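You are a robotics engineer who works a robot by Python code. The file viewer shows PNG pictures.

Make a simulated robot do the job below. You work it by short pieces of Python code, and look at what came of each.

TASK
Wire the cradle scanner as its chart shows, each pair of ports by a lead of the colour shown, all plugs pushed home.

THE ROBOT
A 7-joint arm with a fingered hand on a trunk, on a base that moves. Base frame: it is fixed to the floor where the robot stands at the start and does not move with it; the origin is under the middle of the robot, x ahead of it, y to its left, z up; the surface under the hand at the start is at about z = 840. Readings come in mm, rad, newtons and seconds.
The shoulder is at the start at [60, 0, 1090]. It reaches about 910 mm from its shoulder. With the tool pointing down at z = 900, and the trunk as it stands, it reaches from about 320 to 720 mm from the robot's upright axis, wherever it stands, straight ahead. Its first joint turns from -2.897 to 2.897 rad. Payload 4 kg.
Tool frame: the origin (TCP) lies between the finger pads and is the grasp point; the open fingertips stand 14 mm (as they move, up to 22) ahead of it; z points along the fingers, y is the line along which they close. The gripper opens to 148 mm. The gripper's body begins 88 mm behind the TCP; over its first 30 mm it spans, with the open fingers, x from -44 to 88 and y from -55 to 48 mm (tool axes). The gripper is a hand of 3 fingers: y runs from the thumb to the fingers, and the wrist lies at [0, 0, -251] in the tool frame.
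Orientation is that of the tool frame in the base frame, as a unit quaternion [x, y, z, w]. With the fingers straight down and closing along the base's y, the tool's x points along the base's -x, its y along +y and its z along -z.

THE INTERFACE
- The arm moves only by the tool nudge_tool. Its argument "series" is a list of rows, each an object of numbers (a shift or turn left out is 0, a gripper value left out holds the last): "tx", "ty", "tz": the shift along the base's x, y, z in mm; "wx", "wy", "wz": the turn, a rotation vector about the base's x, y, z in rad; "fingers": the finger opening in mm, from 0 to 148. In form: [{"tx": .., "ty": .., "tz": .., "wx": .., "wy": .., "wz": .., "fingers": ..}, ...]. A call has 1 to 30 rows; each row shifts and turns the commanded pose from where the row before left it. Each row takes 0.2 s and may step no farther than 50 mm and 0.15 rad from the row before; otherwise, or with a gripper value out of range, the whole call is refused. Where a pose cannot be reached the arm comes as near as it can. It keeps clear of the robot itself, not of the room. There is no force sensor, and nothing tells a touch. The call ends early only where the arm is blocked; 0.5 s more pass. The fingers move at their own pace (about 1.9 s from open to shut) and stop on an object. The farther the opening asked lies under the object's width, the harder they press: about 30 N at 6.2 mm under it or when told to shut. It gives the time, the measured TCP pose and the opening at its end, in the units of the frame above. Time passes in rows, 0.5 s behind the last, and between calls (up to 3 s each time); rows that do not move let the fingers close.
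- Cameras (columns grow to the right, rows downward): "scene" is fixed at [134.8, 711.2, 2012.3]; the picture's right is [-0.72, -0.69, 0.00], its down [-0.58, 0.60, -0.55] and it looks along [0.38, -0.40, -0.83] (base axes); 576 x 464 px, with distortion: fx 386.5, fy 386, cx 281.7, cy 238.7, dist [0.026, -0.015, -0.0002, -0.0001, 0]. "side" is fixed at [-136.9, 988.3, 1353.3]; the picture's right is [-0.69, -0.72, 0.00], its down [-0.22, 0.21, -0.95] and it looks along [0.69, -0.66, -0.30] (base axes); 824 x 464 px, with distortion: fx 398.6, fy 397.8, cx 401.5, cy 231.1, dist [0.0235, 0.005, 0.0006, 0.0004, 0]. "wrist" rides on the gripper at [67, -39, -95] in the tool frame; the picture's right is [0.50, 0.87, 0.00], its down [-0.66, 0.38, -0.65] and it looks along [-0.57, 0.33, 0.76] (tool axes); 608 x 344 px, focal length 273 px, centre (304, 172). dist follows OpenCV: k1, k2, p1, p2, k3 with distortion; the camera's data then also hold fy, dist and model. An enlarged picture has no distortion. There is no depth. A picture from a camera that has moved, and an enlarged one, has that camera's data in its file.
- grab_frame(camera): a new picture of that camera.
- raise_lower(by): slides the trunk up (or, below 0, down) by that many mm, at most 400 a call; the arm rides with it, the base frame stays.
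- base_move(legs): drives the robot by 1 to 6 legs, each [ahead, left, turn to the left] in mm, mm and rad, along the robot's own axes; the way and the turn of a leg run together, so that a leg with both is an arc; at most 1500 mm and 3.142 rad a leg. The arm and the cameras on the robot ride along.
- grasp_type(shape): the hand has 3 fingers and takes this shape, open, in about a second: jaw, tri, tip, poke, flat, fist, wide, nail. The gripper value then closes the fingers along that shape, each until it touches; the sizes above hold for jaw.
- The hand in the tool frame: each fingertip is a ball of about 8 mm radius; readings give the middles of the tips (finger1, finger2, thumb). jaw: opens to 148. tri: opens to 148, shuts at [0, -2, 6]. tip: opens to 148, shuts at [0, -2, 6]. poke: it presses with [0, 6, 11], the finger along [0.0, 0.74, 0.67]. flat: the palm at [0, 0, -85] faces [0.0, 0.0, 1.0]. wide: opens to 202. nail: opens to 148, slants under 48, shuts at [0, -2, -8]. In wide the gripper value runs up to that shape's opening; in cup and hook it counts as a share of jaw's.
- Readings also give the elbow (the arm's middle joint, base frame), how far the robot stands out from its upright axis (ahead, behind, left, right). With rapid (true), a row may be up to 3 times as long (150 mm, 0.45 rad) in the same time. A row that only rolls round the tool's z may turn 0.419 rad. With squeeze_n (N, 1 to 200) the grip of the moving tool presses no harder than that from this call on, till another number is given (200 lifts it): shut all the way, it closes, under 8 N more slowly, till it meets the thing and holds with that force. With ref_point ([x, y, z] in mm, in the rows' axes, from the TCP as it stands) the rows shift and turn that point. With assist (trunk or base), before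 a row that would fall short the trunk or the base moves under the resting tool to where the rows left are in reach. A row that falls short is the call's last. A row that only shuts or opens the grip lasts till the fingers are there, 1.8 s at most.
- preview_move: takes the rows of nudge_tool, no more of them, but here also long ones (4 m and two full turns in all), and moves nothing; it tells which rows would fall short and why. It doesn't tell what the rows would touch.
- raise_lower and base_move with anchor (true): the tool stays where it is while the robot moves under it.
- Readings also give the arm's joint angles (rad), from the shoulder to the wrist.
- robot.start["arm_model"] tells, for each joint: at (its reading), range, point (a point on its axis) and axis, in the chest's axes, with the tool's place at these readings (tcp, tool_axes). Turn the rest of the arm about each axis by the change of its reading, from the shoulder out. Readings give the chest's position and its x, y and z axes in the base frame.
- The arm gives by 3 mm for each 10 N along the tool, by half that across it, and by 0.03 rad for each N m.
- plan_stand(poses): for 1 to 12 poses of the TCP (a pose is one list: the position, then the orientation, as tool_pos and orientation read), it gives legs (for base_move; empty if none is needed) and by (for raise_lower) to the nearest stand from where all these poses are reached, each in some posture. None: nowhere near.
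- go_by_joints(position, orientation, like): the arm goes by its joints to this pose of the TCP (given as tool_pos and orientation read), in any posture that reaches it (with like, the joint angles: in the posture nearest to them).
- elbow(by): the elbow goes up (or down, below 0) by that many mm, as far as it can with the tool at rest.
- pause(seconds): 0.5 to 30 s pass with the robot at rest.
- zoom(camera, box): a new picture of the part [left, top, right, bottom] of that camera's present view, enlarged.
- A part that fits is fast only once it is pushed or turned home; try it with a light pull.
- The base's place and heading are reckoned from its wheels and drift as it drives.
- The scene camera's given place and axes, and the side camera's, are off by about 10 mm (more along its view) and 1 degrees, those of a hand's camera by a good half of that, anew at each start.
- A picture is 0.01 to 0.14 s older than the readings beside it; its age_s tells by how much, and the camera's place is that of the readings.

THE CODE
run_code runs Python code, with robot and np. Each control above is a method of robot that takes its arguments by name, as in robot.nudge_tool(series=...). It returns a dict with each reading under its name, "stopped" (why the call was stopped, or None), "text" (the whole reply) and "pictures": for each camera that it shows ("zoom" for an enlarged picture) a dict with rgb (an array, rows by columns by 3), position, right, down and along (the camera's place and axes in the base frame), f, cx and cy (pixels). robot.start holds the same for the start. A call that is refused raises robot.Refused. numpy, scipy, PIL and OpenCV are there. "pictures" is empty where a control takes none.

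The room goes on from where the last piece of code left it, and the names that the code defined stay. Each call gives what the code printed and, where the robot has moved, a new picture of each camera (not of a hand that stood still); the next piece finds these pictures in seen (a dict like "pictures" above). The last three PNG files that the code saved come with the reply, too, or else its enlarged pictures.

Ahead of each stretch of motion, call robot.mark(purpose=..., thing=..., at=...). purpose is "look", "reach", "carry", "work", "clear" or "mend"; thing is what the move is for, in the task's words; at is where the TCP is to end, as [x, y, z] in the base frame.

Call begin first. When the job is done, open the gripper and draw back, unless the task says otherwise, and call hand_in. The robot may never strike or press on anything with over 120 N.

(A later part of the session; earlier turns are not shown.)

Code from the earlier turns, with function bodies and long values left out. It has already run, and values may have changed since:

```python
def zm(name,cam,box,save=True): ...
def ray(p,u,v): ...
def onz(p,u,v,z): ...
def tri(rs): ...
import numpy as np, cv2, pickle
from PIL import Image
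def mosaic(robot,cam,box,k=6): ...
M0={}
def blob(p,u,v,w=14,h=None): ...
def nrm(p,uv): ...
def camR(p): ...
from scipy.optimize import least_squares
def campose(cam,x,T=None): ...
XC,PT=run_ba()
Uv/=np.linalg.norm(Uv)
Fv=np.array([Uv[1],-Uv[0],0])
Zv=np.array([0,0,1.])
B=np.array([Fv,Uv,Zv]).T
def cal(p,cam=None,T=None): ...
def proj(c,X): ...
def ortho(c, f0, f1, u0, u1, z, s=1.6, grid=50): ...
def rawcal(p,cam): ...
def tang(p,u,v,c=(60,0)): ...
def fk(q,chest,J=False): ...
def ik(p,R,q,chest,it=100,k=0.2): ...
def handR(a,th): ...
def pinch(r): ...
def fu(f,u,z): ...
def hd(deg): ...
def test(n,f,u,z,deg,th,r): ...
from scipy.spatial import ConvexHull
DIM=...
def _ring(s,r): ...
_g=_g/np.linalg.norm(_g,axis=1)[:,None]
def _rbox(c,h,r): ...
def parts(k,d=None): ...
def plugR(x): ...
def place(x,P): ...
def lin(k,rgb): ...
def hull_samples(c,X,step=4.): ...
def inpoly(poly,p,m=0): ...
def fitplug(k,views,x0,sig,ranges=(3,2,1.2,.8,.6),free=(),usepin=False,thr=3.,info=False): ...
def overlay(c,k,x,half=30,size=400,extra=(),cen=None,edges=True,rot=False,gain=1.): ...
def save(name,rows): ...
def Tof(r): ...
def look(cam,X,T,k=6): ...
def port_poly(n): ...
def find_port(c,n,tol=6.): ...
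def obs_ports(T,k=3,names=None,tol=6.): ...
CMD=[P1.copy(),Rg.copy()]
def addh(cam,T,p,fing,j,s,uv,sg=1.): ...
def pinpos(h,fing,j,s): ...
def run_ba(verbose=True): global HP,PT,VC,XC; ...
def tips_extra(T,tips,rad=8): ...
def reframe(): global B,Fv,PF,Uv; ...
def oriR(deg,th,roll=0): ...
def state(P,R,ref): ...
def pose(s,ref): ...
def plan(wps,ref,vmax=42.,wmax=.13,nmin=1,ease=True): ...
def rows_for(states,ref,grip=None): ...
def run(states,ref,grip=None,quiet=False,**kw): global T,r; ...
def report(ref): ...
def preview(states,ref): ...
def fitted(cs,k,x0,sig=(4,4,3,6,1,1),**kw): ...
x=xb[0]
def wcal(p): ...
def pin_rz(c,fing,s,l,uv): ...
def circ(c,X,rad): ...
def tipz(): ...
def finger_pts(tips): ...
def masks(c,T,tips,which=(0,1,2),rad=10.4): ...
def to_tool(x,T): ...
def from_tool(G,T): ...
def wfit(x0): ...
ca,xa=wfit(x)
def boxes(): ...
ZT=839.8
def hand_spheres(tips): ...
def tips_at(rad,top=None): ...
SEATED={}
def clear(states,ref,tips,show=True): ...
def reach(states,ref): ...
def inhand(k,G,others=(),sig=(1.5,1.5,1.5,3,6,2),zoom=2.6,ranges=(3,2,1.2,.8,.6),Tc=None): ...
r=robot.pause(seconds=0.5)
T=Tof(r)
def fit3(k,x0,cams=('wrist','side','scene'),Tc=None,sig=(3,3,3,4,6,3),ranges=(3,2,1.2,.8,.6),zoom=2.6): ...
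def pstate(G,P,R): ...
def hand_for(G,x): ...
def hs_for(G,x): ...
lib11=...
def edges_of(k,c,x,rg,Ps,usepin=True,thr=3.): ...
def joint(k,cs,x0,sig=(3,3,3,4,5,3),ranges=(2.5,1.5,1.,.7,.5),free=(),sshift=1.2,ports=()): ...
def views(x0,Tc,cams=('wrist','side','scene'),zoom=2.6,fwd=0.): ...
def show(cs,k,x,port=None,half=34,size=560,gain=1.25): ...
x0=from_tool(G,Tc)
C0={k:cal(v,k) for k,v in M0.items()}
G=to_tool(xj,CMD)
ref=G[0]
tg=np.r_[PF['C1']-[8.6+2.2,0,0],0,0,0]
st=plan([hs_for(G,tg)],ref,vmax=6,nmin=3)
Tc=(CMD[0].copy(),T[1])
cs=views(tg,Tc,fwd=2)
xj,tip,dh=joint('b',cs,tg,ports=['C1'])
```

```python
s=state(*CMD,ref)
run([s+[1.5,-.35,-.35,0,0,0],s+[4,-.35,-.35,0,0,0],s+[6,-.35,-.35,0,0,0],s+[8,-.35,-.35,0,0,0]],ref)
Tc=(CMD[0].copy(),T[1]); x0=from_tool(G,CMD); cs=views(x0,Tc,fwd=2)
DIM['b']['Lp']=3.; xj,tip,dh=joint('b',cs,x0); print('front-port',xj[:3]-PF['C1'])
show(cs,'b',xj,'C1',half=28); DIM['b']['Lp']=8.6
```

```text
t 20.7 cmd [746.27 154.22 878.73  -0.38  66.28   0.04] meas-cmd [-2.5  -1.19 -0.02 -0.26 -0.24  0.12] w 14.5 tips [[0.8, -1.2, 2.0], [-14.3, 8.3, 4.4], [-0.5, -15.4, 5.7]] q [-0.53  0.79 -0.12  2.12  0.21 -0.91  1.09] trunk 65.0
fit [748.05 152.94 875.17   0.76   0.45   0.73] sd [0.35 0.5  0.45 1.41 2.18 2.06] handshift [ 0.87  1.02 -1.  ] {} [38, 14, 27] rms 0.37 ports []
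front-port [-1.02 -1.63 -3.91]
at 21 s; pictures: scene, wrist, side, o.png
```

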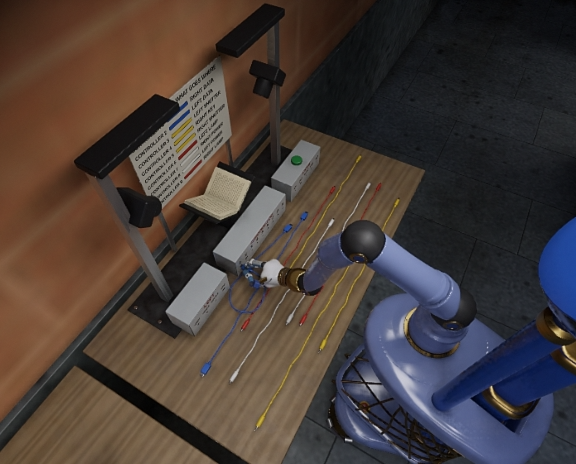

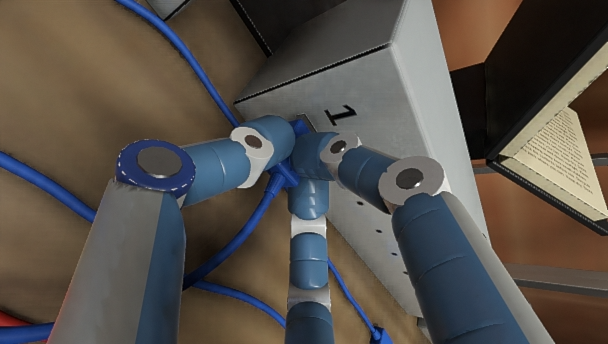

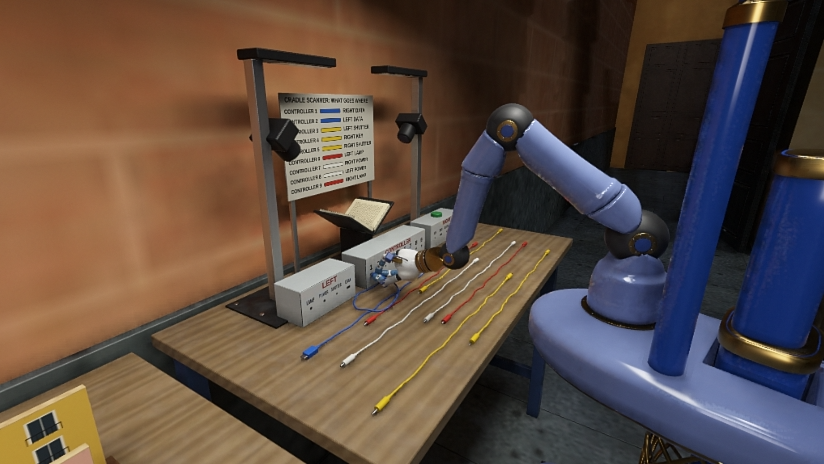

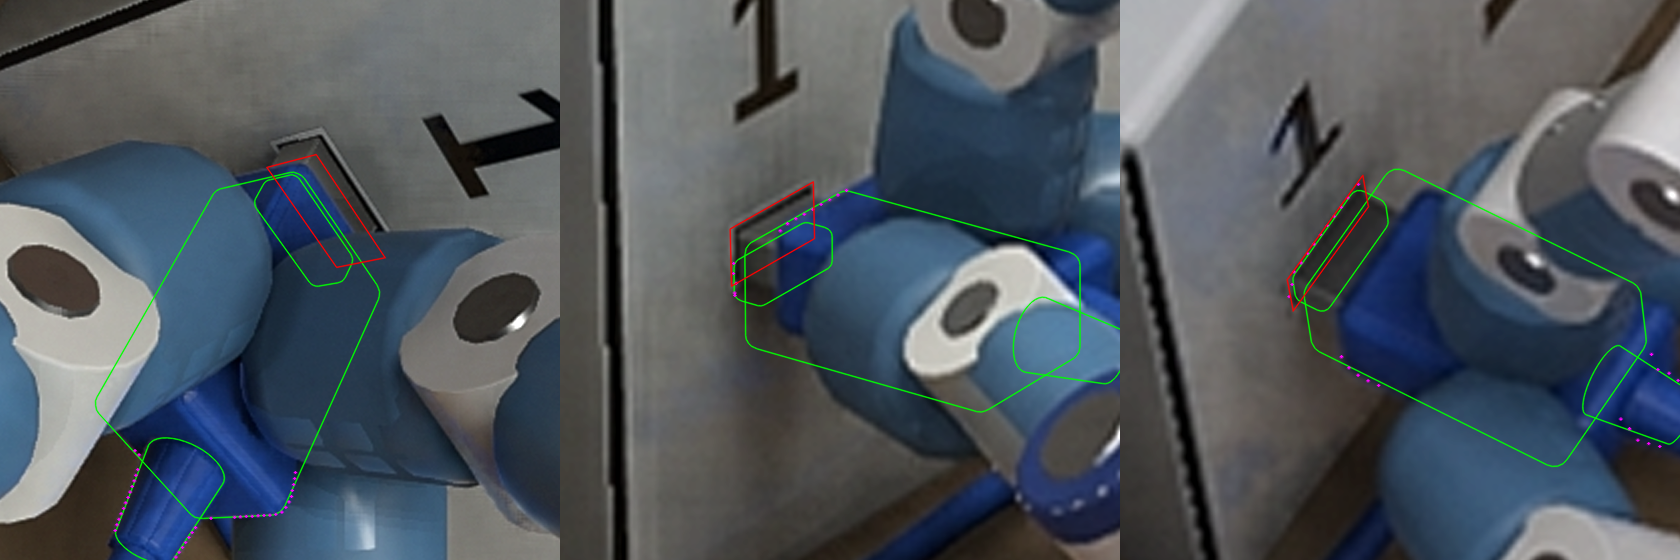

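```python
DIM['b']['Lp']=6.
x1=np.r_[PF['C1']-[6.5,0,0],0,0,0]
xj,tip,dh=joint('b',cs,x1,sshift=4,ranges=(3,2,1.5,1,.7,.5)); print('front-port',xj[:3]-PF['C1'])
show(cs,'b',xj,'C1',half=28); DIM['b']['Lp']=8.6
```

```text
fit [743.13 155.03 880.22  -0.29  -0.51  -1.32] sd [0.29 0.34 0.38 0.84 1.07 1.8 ] handshift [-4.24  3.87  4.77] {} [55, 21, 43] rms 0.39 ports []
front-port [-5.94  0.46  1.14]
at 21 s; pictures: o.png
```

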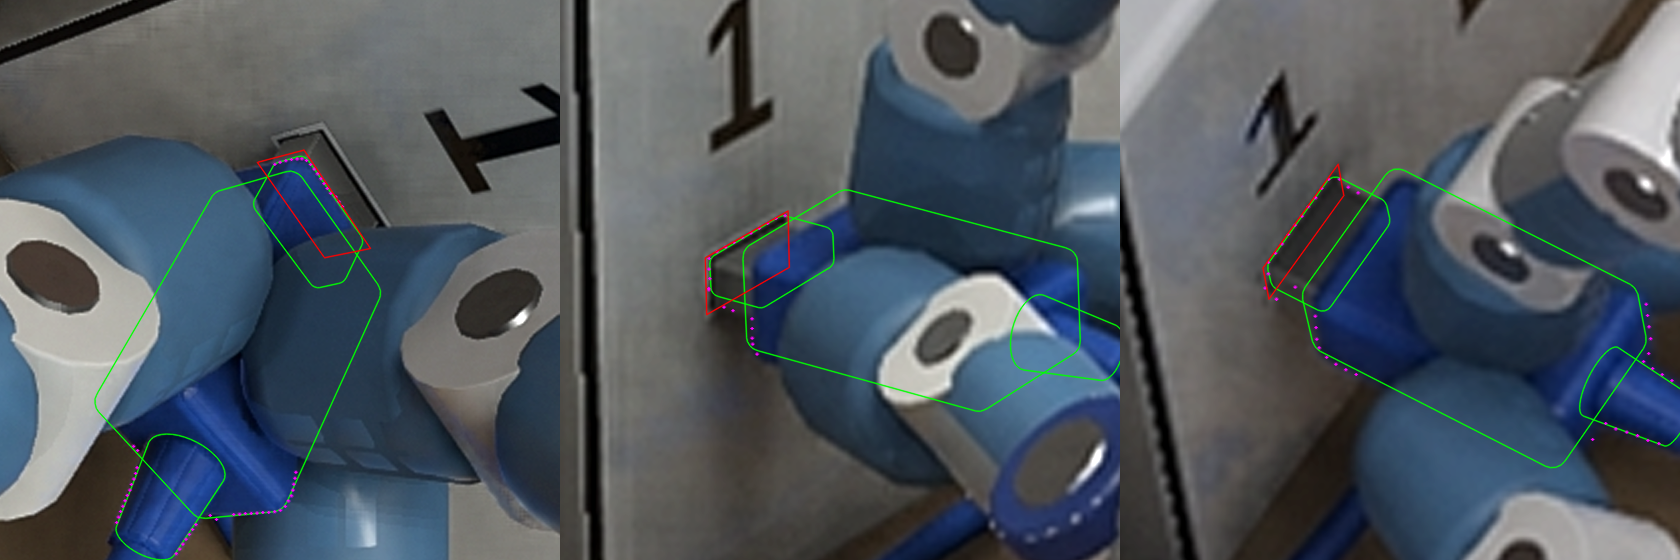

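```python
lib12=r'''
def face_tex(c,s=5.):
    us=np.arange(-450,430,1/s); zs=np.arange(845,930,1/s)
    X=PF['C1'][0]*Fv+us[None,:,None]*Uv+zs[:,None,None]*Zv; uv=(proj(c,X)-.5).astype(np.float32)
    g=cv2.remap(c['rgb'],uv[...,0],uv[...,1],cv2.INTER_CUBIC)[...,1].astype(np.float32)
    bg=cv2.GaussianBlur(cv2.morphologyEx(g,cv2.MORPH_CLOSE,np.ones((51,51),np.uint8)),(0,0),8)
    return dict(us=us,zs=zs,d=np.clip(1-g/bg,0,1),s=s)
def anchor(c,u0,extra=(),half=48,sig=3.):
    """shift of the wrist camera that lays its picture onto the printed box face"""
    c.setdefault('p0',c['position'].copy()); s=TEX['s']; iu=np.where(np.abs(TEX['us']-u0)<half)[0]; iz=np.where((TEX['zs']>872)&(TEX['zs']<926))[0]
    us,zs=TEX['us'][iu],TEX['zs'][iz]; D=TEX['d'][np.ix_(iz,iu)]
    X=PF['C1'][0]*Fv+us[None,:,None]*Uv+zs[:,None,None]*Zv
    onbox=np.zeros(len(us),bool)
    for a,b in boxes()[:3]: onbox|=(us>a[1]+3)&(us<b[1]-3)
    rgb=c['rgb'].astype(np.float32); g=rgb[...,1]; k=int(c['f']/130*9)|1
    bg=cv2.GaussianBlur(cv2.morphologyEx(g,cv2.MORPH_CLOSE,np.ones((k,k),np.uint8)),(0,0),k/6); dk=np.clip(1-g/np.maximum(bg,1),0,1)
    bad=np.zeros(g.shape,np.uint8)
    for m in list(c.get('masks',()))+list(extra): cv2.fillPoly(bad,[np.round(m).astype(np.int32)],1)
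    bad|=((rgb[...,2]-rgb[...,0]>25)|((rgb[...,1]-rgb[...,2]>40))).astype(np.uint8)
    bad[:2]=bad[-2:]=1; bad[:,:2]=bad[:,-2:]=1
    bad=cv2.dilate(bad,np.ones((9,9),np.uint8)).astype(np.float32)
    def warp(im,dx,bv=0):
        uv=(proj(dict(c,position=c['p0']+dx),X)-.5).astype(np.float32); return cv2.remap(im,uv[...,0],uv[...,1],cv2.INTER_LINEAR,borderValue=bv)
    dx=np.zeros(3)
    for sg in (2.,1.,.5):
        ok=((warp(bad,dx,1)<.01)&onbox[None]).astype(np.float32); ok=cv2.erode(ok,np.ones((3,3),np.uint8))
        bl=lambda a,k_:cv2.GaussianBlur(a*ok,(0,0),k_*s)
        Db=bl(D,sg); sel=(ok>0)&(bl(D,sg*1.5)>.05); sel[1::2]=False; sel[:,1::2]=False
        if sel.sum()<100: return None
        def res(p):
            W=bl(warp(dk,p[:3]),np.hypot(sg,.3)); return np.r_[((W*p[3]-Db)[sel])/.05/np.sqrt(sel.sum()/60),p[:3]/sig]
        def jac(p): return np.array([(res(p+e*h)-res(p-e*h))/(2*h) for e,h in zip(np.eye(4),(.15,.15,.15,.02))]).T
        so=least_squares(res,np.r_[dx,1],jac=jac,loss='soft_l1',max_nfev=15); dx=so.x[:3]
    C=np.linalg.inv(so.jac.T@so.jac)[:3,:3]
    cc=np.corrcoef(bl(warp(dk,dx),.5)[sel],Db[sel])[0,1]
    print('anchor',B.T@dx,'sd',np.sqrt(np.diag(B.T@C@B)),'corr %.2f'%cc,int(sel.sum()))
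    return dx,C,cc
'''
open('lib12.py','w').write(lib12); exec(lib12)
TEX=face_tex(C0['side'])
cw=look('wrist',PT['C1']+Zv*14-Uv*8,Tc,2.2); cw['masks']=masks(cw,Tc,r['fingertips'],(0,2))
def plugmask(c,k,x,grow=2.):
    out=[]
    for P in parts(k):
        uv=proj(c,place(x,(P[:,None]+grow*_g[None,::7]).reshape(-1,3))); out.append(uv[ConvexHull(uv).vertices])
    return out
an=anchor(cw,PF['C1'][1],plugmask(cw,'b',x0))
for c in cs:
    if c['cam']=='wrist': c['p0']=cw['p0']+an[0]
Ta=(Tc[0]+an[0],Tc[1])
for c in cs: c['position']=c['p0']; c['masks']=masks(c,Ta,r['fingertips'],(0,2) if c['cam']=='wrist' else (0,1,2))
DIM['b']['Lp']=6.
xj,tip,dh=joint('b',cs,x1,sshift=.3,ranges=(2,1.5,1,.7,.5)); print('front-port',xj[:3]-PF['C1'], 'rigid pred',from_tool(G,Ta)[:3]-PF['C1'])
show(cs,'b',xj,'C1',half=28); DIM['b']['Lp']=8.6
```

```text
anchor [-2.36  0.71 -0.56] sd [0.51 0.34 0.33] corr 0.99 1101
fit [743.06 155.37 879.93   2.81   4.2    1.39] sd [0.26 0.24 0.3  0.63 0.74 1.48] handshift [-0.01 -0.08  0.05] {} [59, 29, 41] rms 0.35 ports []
front-port [-6.01  0.8   0.85] rigid pred [-5.22  0.28 -1.01]
at 21 s; pictures: o.png
```

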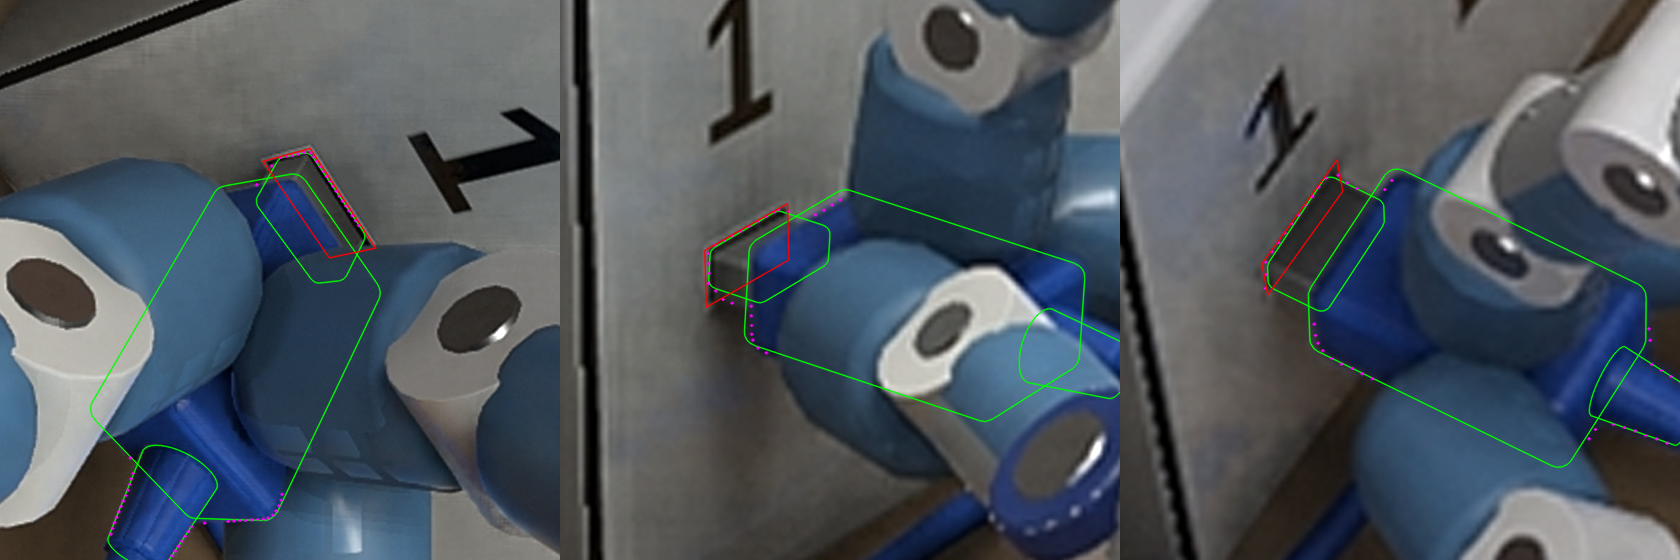

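```python
lib11=lib11.replace("and (pi!=2 or abs","and (pi!=1 or (Xs[1][s[0]]*(1-s[2])+Xs[1][s[1]]*s[2])@Fv<PF['C1'][0]-.9) and (pi!=2 or abs")
open('lib11.py','w').write(lib11); exec(lib11)
xj,tip,dh=joint('b',cs,np.r_[PF['C1']-[6.5,0,.5],0,0,0],sshift=.3,ranges=(1.5,1,.7,.5)); print('front-port',xj[:3]-PF['C1'])
lib13=r'''
def measure(k,port,x0,cams=('wrist','side','scene'),ranges=(2.5,1.5,1.,.7,.5),sig=(3,3,3,4,5,3),follow=True,half=28,pic=True,zoom=2.6):
    global cs,Ta
    Tc=(CMD[0].copy(),T[1]); x0=np.array(x0,float)
    cw=look('wrist',PT[port]+Zv*14-Uv*8,Tc,2.2); cw['masks']=masks(cw,Tc,r['fingertips'],(0,2))
    ex=plugmask(cw,k,x0,2.5)
    for n,kk in SEATED.items():
        if abs(PF[n][1]-PF[port][1])<110: ex+=plugmask(cw,kk,np.r_[PF[n],0,0,0],1.)
    an=anchor(cw,PF[port][1],ex); dx=an[0] if an and an[2]>.85 else np.zeros(3)
    Ta=(Tc[0]+dx,Tc[1])
    if follow: x0[:3]+=B.T@dx*[1,.5,.5]
    cs=views(x0,Ta,cams,zoom=zoom,fwd=4)
    for c in cs:
        for n,kk in SEATED.items():
            if 0<PF[n][1]-PF[port][1]<110: c['masks']+=plugmask(c,kk,np.r_[PF[n],0,0,0],.3)
    xj,tip,dh=joint(k,cs,x0,sig=sig,sshift=.4 if dx.any() else 1.2,ranges=ranges,ports=[port])
    Ta=(Ta[0]+dh,Ta[1])
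    print('front-port',xj[:3]-PF[port],'tip-port',tip-PF[port],'hand-cmd',B.T@(Ta[0]-CMD[0]))
    if pic: show(cs,k,xj,port,half=half,size=480)
    return xj
'''
open('lib13.py','w').write(lib13); exec(lib13)
s=state(*CMD,ref)
run([s+[2,0,0,0,0,0],s+[4,0,0,0,0,0]],ref)
xj=measure('b','C1',np.r_[PF['C1']-[4,0,0],0,0,0],follow=False)
```

```text
fit [742.72 154.75 878.83   0.56   0.46   0.39] sd [0.32 0.26 0.31 0.86 1.29 1.79] handshift [-0.09 -0.15  0.15] {} [41, 14, 30] rms 0.23 ports []
front-port [-6.35  0.17 -0.26]
t 21.6 cmd [750.27 154.22 878.73  -0.38  66.28   0.04] meas-cmd [-4.66 -0.98  0.5  -0.16 -0.43  0.17] w 15.1 tips [[0.8, -1.2, 2.0], [-14.3, 8.3, 4.4], [-0.4, -15.5, 4.2]] q [-0.53  0.79 -0.12  2.12  0.21 -0.9   1.09] trunk 65.0
anchor [-4.26  0.34 -0.16] sd [0.53 0.36 0.35] corr 0.99 1043
fit [744.6  154.53 878.99   1.69   0.63   1.5 ] sd [0.32 0.29 0.37 0.96 1.6  1.98] handshift [-0.04 -0.15  0.19] {} [40, 11, 27] rms 0.20 ports []
front-port [-4.47 -0.05 -0.1 ] tip-port [ 4.12  0.21 -0.  ] hand-cmd [-4.3   0.19  0.03]
at 22 s; pictures: scene, wrist, side, o.png
```

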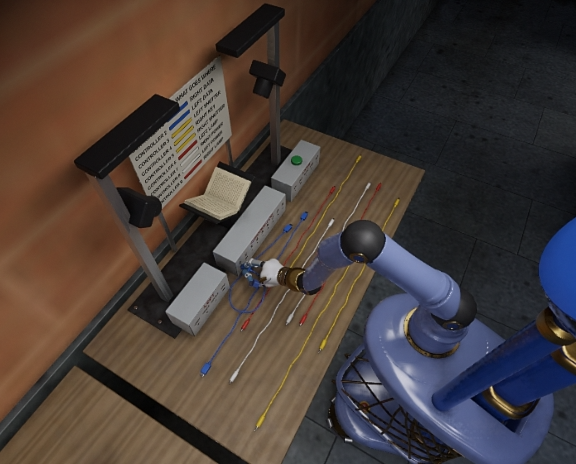

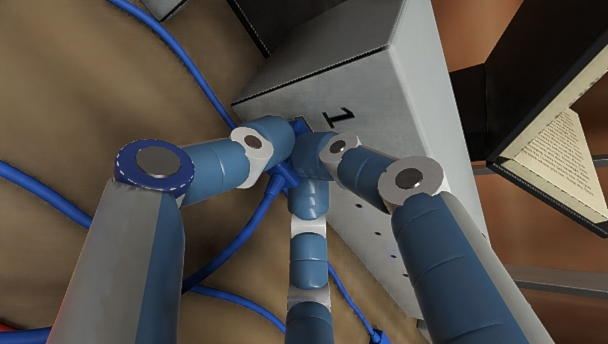

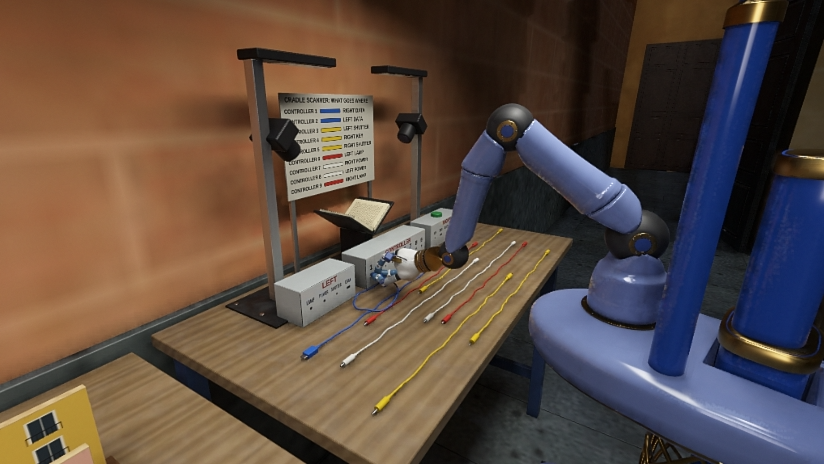

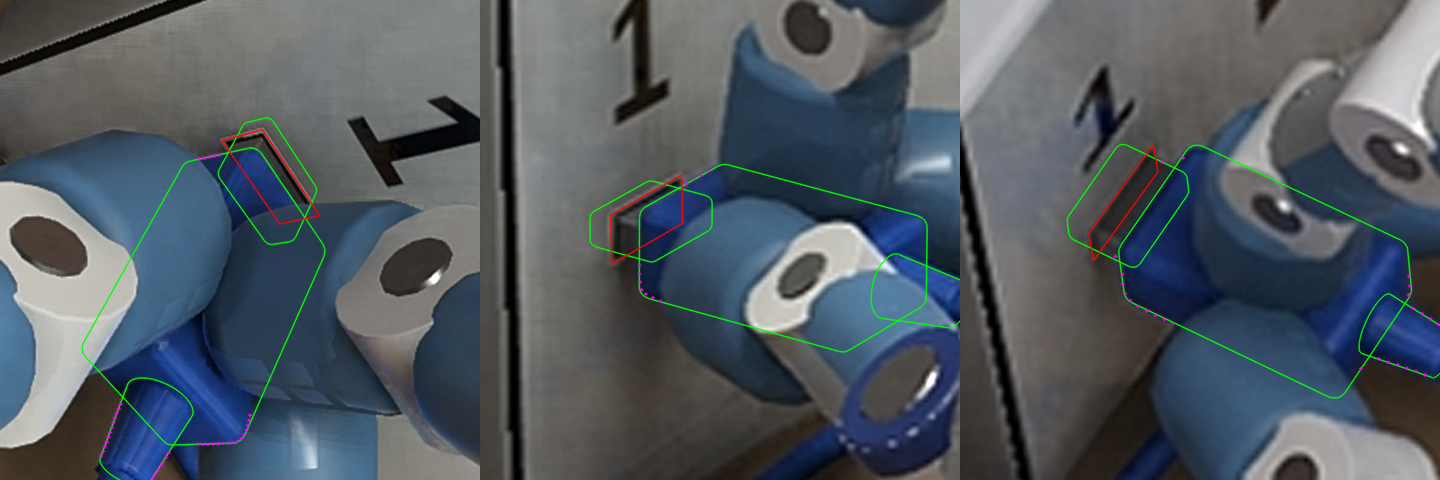

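```python
s=state(*CMD,ref)
run([s+[1.75,0,0,0,0,0],s+[3.5,0,0,0,0,0]],ref)
xj=measure('b','C1',np.r_[PF['C1']-[2.2,0,0],0,0,0],follow=False)
```

```text
t 22.5 cmd [753.77 154.22 878.73  -0.38  66.28   0.04] meas-cmd [-4.2   0.45 -0.84  0.01 -0.31  0.35] w 14.7 tips [[0.8, -1.2, 2.0], [-14.3, 8.3, 4.4], [0.1, -15.8, 4.3]] q [-0.53  0.8  -0.12  2.1   0.21 -0.89  1.09] trunk 65.0
anchor [-5.06  0.65  0.04] sd [0.33 0.23 0.23] corr 0.98 861
fit [747.64 154.69 878.93   1.55   1.     0.26] sd [0.33 0.3  0.37 0.95 1.56 1.91] handshift [-0.01 -0.16  0.14] {} [42, 11, 25] rms 0.20 ports []
front-port [-1.43  0.12 -0.15] tip-port [ 7.17  0.35 -0.  ] hand-cmd [-5.06  0.5   0.18]
at 22 s; pictures: scene, wrist, side, o.png
```

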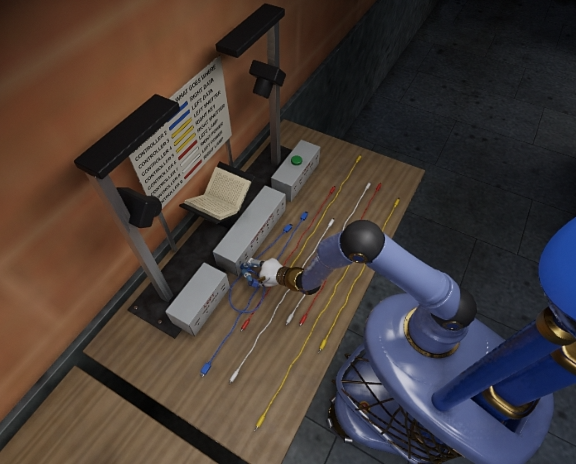

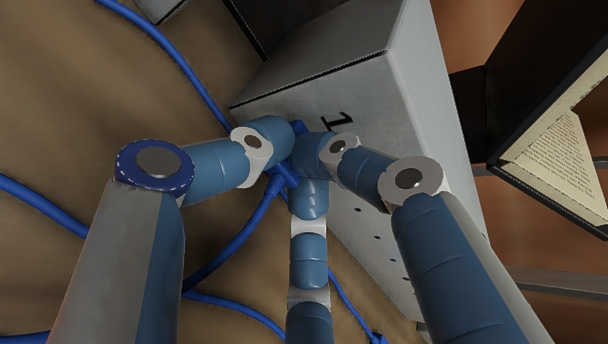

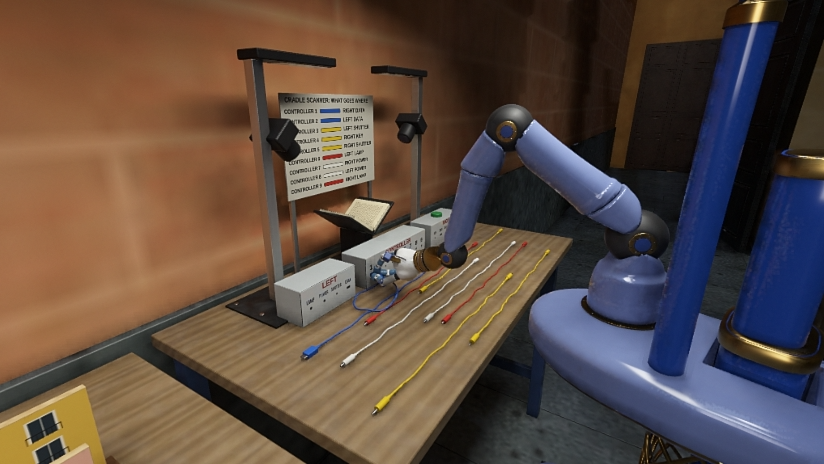

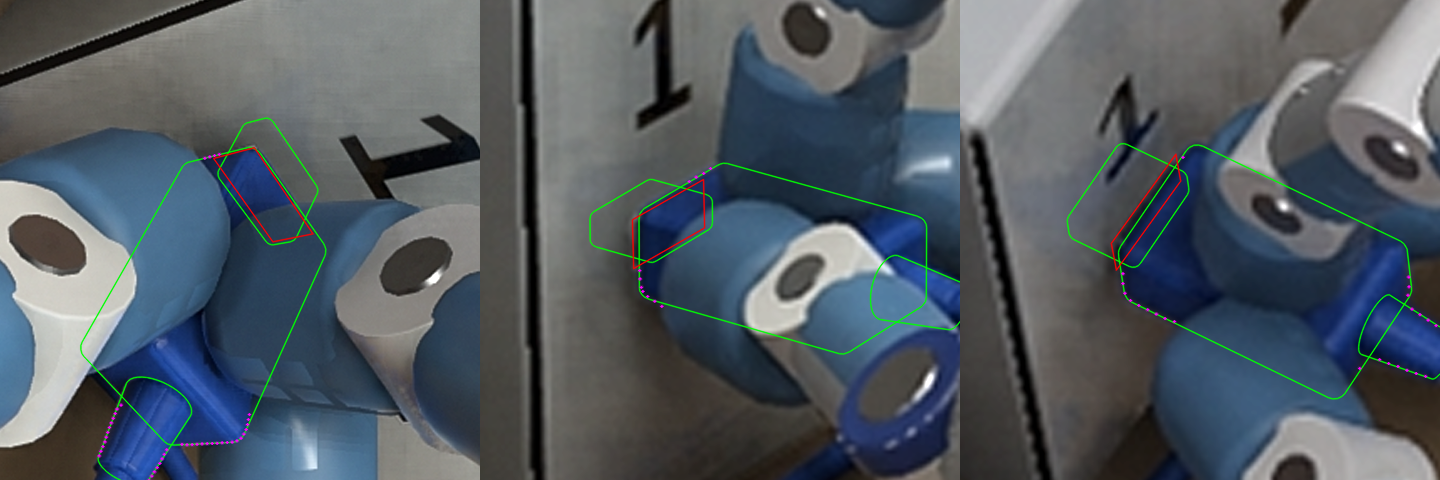

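```python
s=state(*CMD,ref)
run([s+[1.75,0,0,0,0,0],s+[3.5,0,0,0,0,0]],ref)
xj=measure('b','C1',np.r_[PF['C1']-[.2,0,0],0,0,0],follow=False)
```

```text
t 23.4 cmd [757.27 154.22 878.73  -0.38  66.28   0.04] meas-cmd [-5.24 -1.71 -0.27 -0.12 -0.37  0.14] w 15.5 tips [[0.8, -1.2, 2.0], [-14.3, 8.3, 4.4], [0.1, -15.5, 4.0]] q [-0.53  0.8  -0.12  2.1   0.21 -0.89  1.08] trunk 65.0
anchor [-4.41 -0.48  9.63] sd [2.5  1.61 1.9 ] corr 0.95 212
fit [749.2  154.52 879.43  -0.59  -1.25  -0.64] sd [0.57 0.84 0.85 1.42 2.42 2.73] handshift [ 0.03  0.12 -0.08] {} [11, 6, 26] rms 0.30 ports []
front-port [ 0.13 -0.05  0.35] tip-port [ 8.73 -0.14  0.16] hand-cmd [-4.37 -0.36  9.55]
at 23 s; pictures: scene, wrist, side, o.png
```

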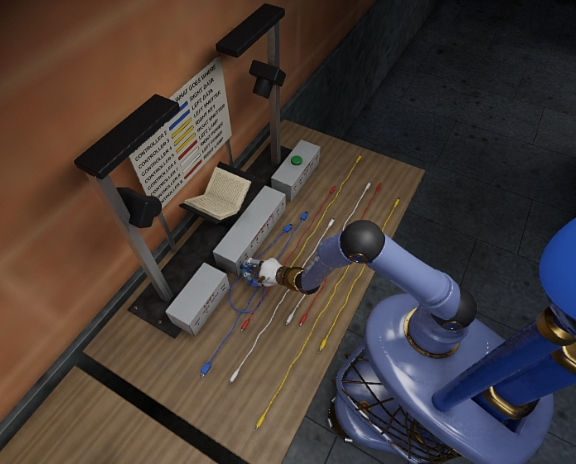

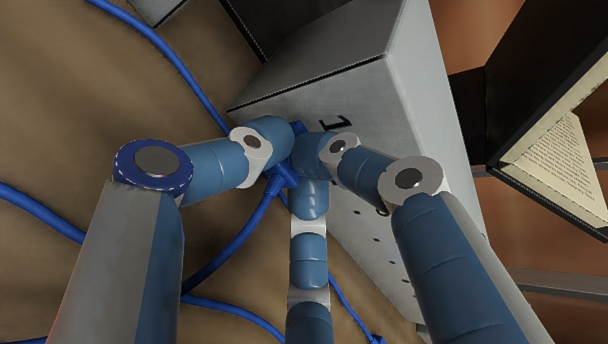

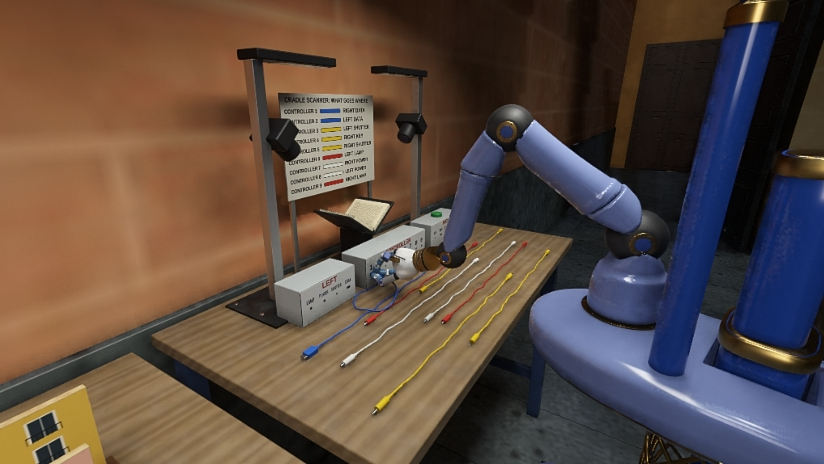

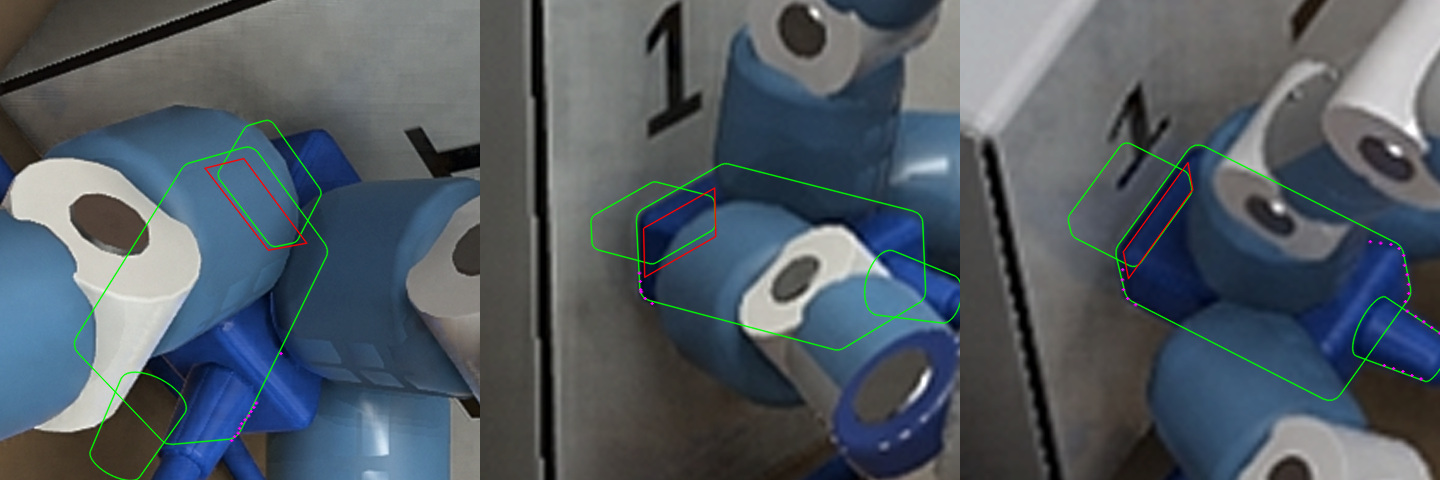

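```python
lib13=lib13.replace("Tc=(CMD[0].copy(),T[1]); x0=np.array(x0,float)","Tc=(CMD[0]+(Fv*((T[0]-CMD[0])@Fv) if not follow else 0),T[1]); x0=np.array(x0,float)").replace("an[2]>.85","an[2]>.85 and np.abs(an[0]).max()<4")
open('lib13.py','w').write(lib13); exec(lib13)
s=state(*CMD,ref)
run([s+[-3,0,0,0,0,0],s+[-6.5,0,0,0,0,0],s+[-8.8,0,0,0,0,0]],ref)
xj=measure('b','C1',np.r_[PF['C1']-[.2,0,0],0,0,0],follow=False)
```

```text
t 24.5 cmd [748.47 154.22 878.73  -0.38  66.28   0.04] meas-cmd [ 1.42 -0.38  0.39 -0.21  0.01  0.13] w 15.0 tips [[0.8, -1.2, 2.0], [-14.3, 8.3, 4.4], [0.3, -16.1, 5.6]] q [-0.53  0.79 -0.11  2.11  0.21 -0.9   1.08] trunk 65.0
anchor [-0.32  0.97  0.2 ] sd [0.18 0.15 0.13] corr 0.97 809
fit [749.19 154.59 879.13   0.11   0.18   0.21] sd [0.33 0.3  0.38 0.91 1.47 1.81] handshift [-0.01 -0.13  0.23] {} [36, 11, 29] rms 0.20 ports []
front-port [0.12 0.02 0.05] tip-port [8.72 0.04 0.07] hand-cmd [1.09 0.84 0.43]
at 24 s; pictures: scene, wrist, side, o.png
```

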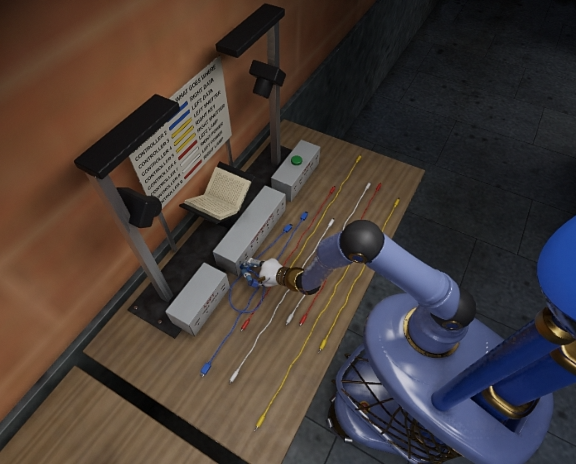

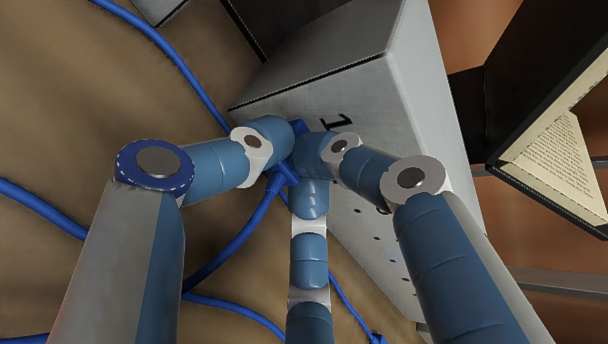

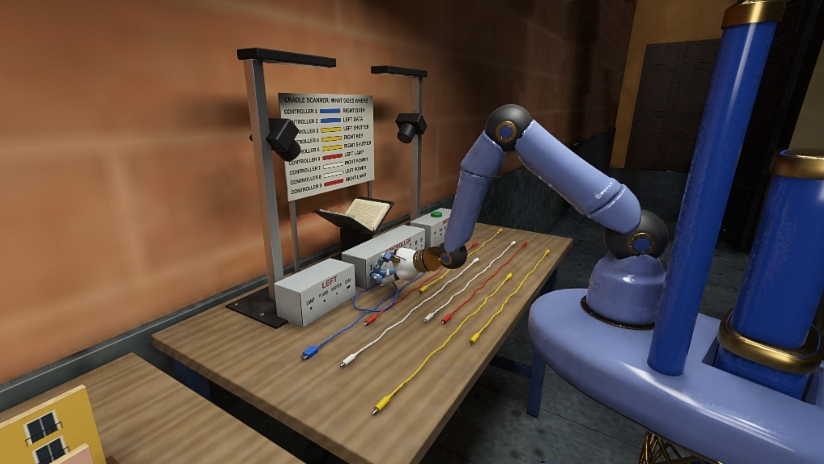

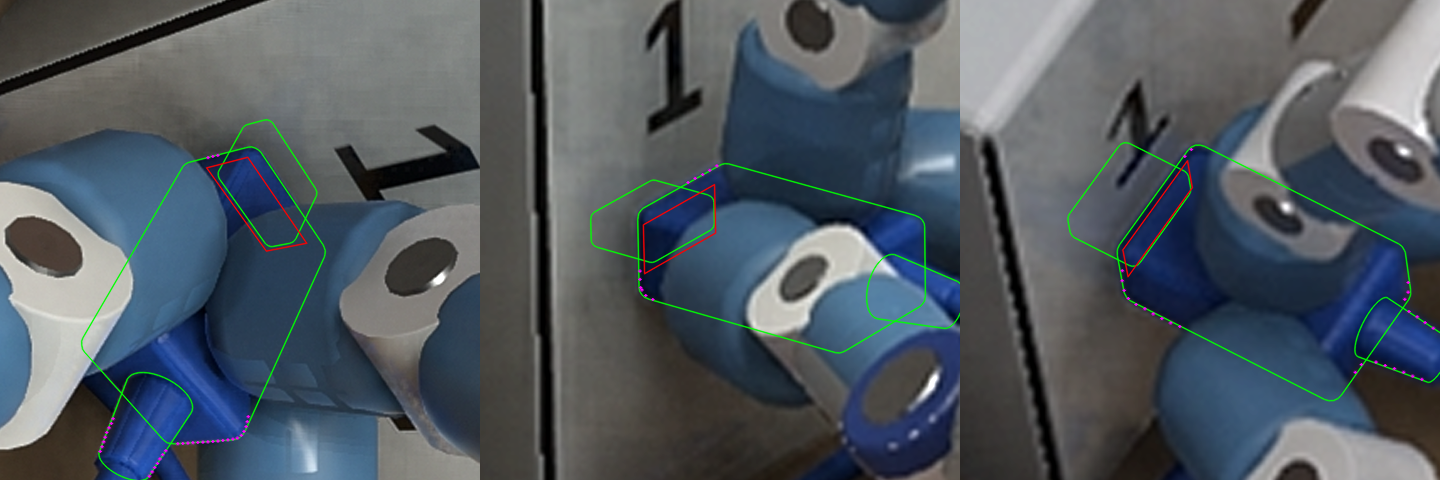

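```python
SEATED['C1']='b'
def survey(box=(150,135,450,440),k=3,name='top',f0=330,f1=790,u0=-600,u1=640,s=1.5):
    global SV
    SV=cal(mosaic(robot,'scene',list(box),k=k),'scene'); SV['cam']='scene'
    Image.fromarray(np.clip(ortho(SV,f0,f1,u0,u1,ZT+4,s=s)*1.25,0,255).astype(np.uint8)).save(name+'.png')
survey()
```

```text
at 24 s; pictures: top.png
```

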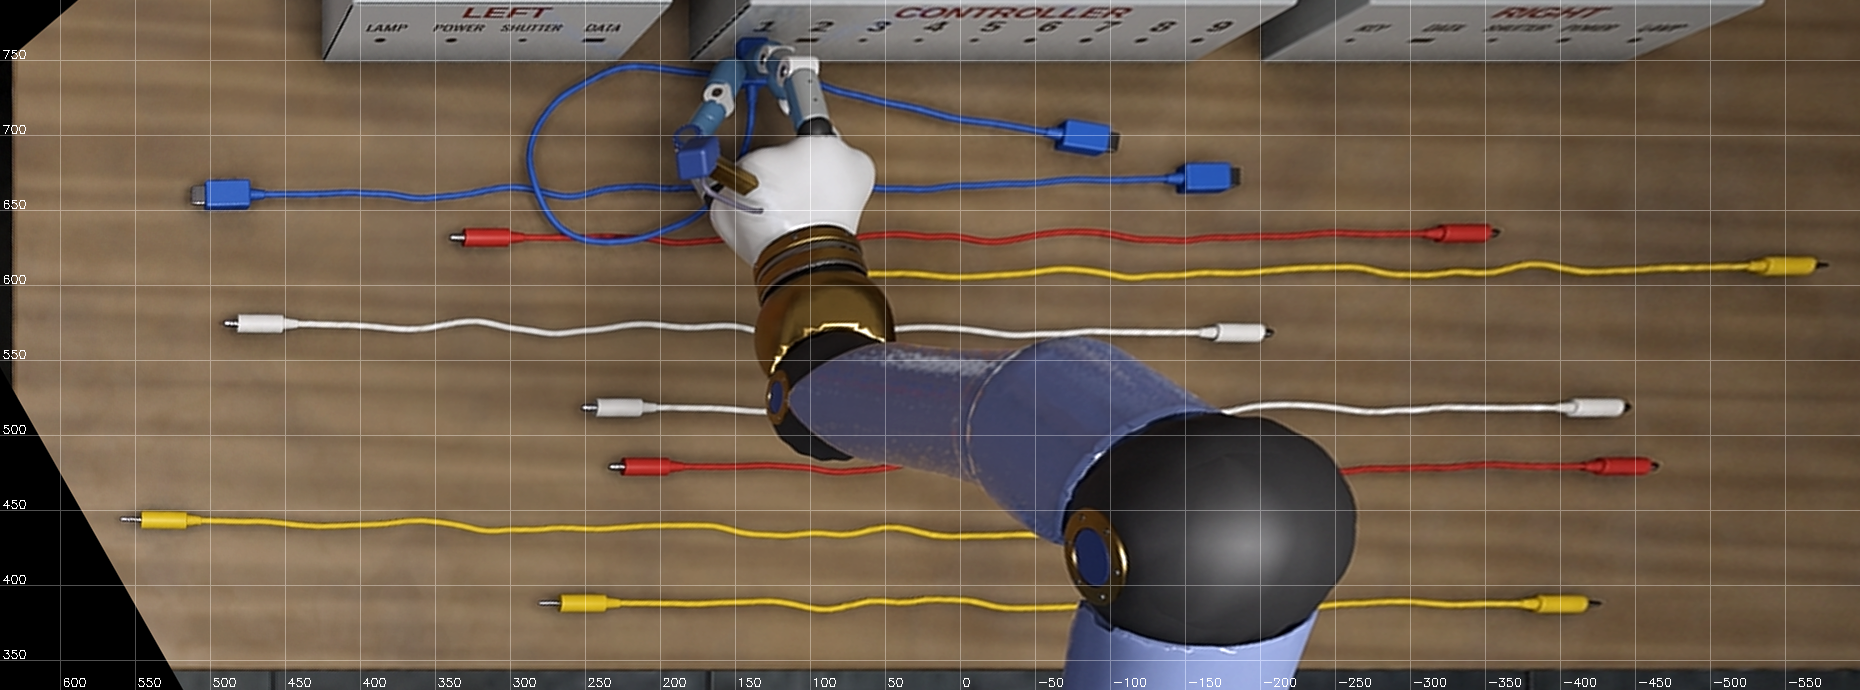

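```python
ZAX={'b':845.5,'y':845.6,'r':845.6,'w':845.6}
def tablefit(k,f,u,deg,cams=('scene','side'),ranges=(5,3,2,1.2,.7),sig=(4,4,1.,8,1.,1.),pic=True):
    global cs
    x0=np.array([f,u,ZAX[k],deg,0,0.]); cen=place(x0,np.array([[-12.,0,0]]))[0]
    cs=[look(c,cen,T,6) for c in cams]
    for c in cs: c['table']=True; c['masks']=masks(c,T,r['fingertips'])
    x_=fitplug(k,cs,x0,sig,ranges=ranges[:3])[0]
    x_=joint(k,cs,x_,sig=sig,ranges=ranges[2:])[0]
    if pic: show(cs,k,x_,half=50,size=400)
    return x_
xp=tablefit('b',697,-101,-97)
def grasp_state(xp,a,deg,th,h=9.5):
    p=xp[:3]-a*(B.T@hd(xp[3])); return np.array([p[0],p[1],ZT+h,deg,th,0])
for th in (55,58,61):
    for deg in (-90,-86,-82,-78):
        print(th,deg,clear([grasp_state(xp,22.5,deg,th)],pinch(23),tips_at(23),False))
```

```text
fit [695.43 -95.47 845.19 -98.93  -0.25   0.04] sd [0.38 0.66 0.98 0.63 0.83 0.96] handshift [0. 0. 0.] {} [85, 0] rms 0.14 ports []
55 -90 {'box1': (-5.8, 'fing2', 0), 'table': (1.5, 'tip1', 0)}
55 -86 {'box1': (-2.4, 'fing2', 0), 'table': (1.5, 'tip1', 0)}
55 -82 {'box1': (1.2, 'fing2', 0), 'table': (1.5, 'tip1', 0)}
55 -78 {'box1': (3.0, 'cam', 0), 'table': (1.5, 'tip1', 0)}
58 -90 {'box1': (-5.8, 'fing2', 0), 'table': (1.5, 'tip1', 0)}
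58 -86 {'box1': (-2.3, 'fing2', 0), 'table': (1.5, 'tip1', 0)}
58 -82 {'box1': (-0.1, 'cam', 0), 'table': (1.5, 'tip1', 0)}
58 -78 {'box1': (-0.1, 'cam', 0), 'table': (1.5, 'tip1', 0)}
61 -90 {'box1': (-5.8, 'fing2', 0), 'table': (1.1, 'dist1', 0)}
61 -86 {'box1': (-3.5, 'cam', 0), 'table': (1.1, 'dist1', 0)}
61 -82 {'box1': (-3.5, 'cam', 0), 'table': (1.1, 'dist1', 0)}
61 -78 {'box1': (-3.5, 'cam', 0), 'table': (1.1, 'dist1', 0)}
at 24 s; pictures: o.png
```

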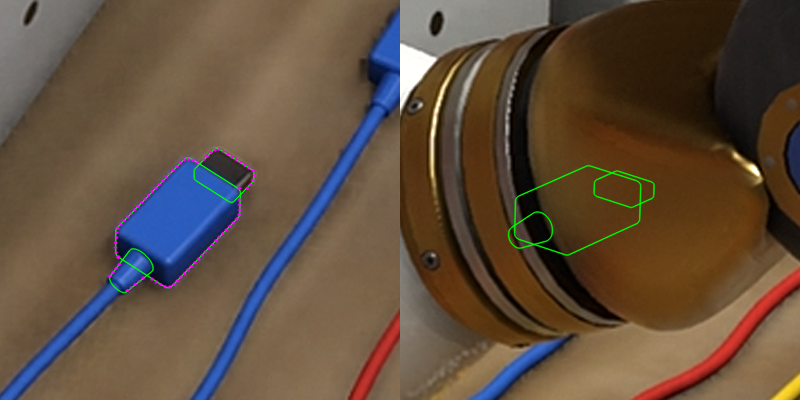

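```python
def cat(*segs):
    """plan several stretches one after the other, each from where the last ended"""
    keep=[CMD[0].copy(),CMD[1].copy()]; out=[]
    for wps,ref_,kw in segs:
        s=plan(wps,ref_,**kw); out+=s; CMD[:]=list(pose(s[-1],ref_))
    CMD[:]=keep; return out
robot.mark(purpose='clear',thing='blue plug in CONTROLLER 1',at=list(CMD[0]-Fv*20+Zv*20))
r=robot.nudge_tool(series=[dict(fingers=27)]); T=Tof(r); report(ref)
ref=pinch(23); s=state(*CMD,ref)
gs=grasp_state(xp,21.5,-80,56,9.7); print(s,gs)
st=plan([s+[-9,0,10,0,0,0],s+[-35,-20,42,-10,-2,0],[675,10,925,-58,58],gs+[-1,5,24,0,0,0]],ref); clear(st,ref,tips_at(22)); reach(st,ref); print(len(st))
robot.mark(purpose='reach',thing='blue lead, second plug',at=list(pose(gs,ref)[0]))
run(st,ref,grip=lambda i,n:27 if i<4 else 30.5)
xp2=tablefit('b',*xp[[0,1,3]],cams=('scene','side','wrist'))
```

```text
t 26.0 cmd [748.47 154.22 878.73  -0.38  66.28   0.04] meas-cmd [-0.43  0.21  0.04 -0.16 -0.1   0.21] w 26.3 tips [[17.3, 9.9, 5.8], [-17.5, 11.6, 6.3], [0.4, -21.6, 5.7]] q [-0.53  0.79 -0.11  2.11  0.21 -0.9   1.08] trunk 65.0
[724.57 154.11 880.87  -0.38  66.28   0.04] [698.77 -74.23 849.5  -80.    56.     0.  ]
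clearance {'box1': (4.5, 'fing2', 13), 'C1': (2.9, 'tip2', 0)}
ik err 0.0 q min [-0.61  0.61 -0.09  1.45  0.21 -1.08  0.21] max [-0.34  0.98 -0.01  2.23  1.94 -0.8   1.06]
14
t 29.9 cmd [697.77 -69.23 873.5  -80.    56.     0.  ] meas-cmd [ 2.19  0.57 -0.89  0.1  -0.03 -0.11] w 30.8 tips [[20.3, 11.5, 5.6], [-19.9, 12.0, 5.9], [0.2, -22.8, 5.4]] q [-0.46  1.   -0.2   1.43  2.1  -0.98  0.15] trunk 65.0
fit [695.34 -95.5  845.09 -99.22  -0.5   -0.14] sd [0.25 0.34 0.27 0.27 0.4  0.67] handshift [0.17 0.62 0.34] {} [22, 55, 99] rms 0.19 ports []
at 30 s; pictures: scene, wrist, side, o.png
```

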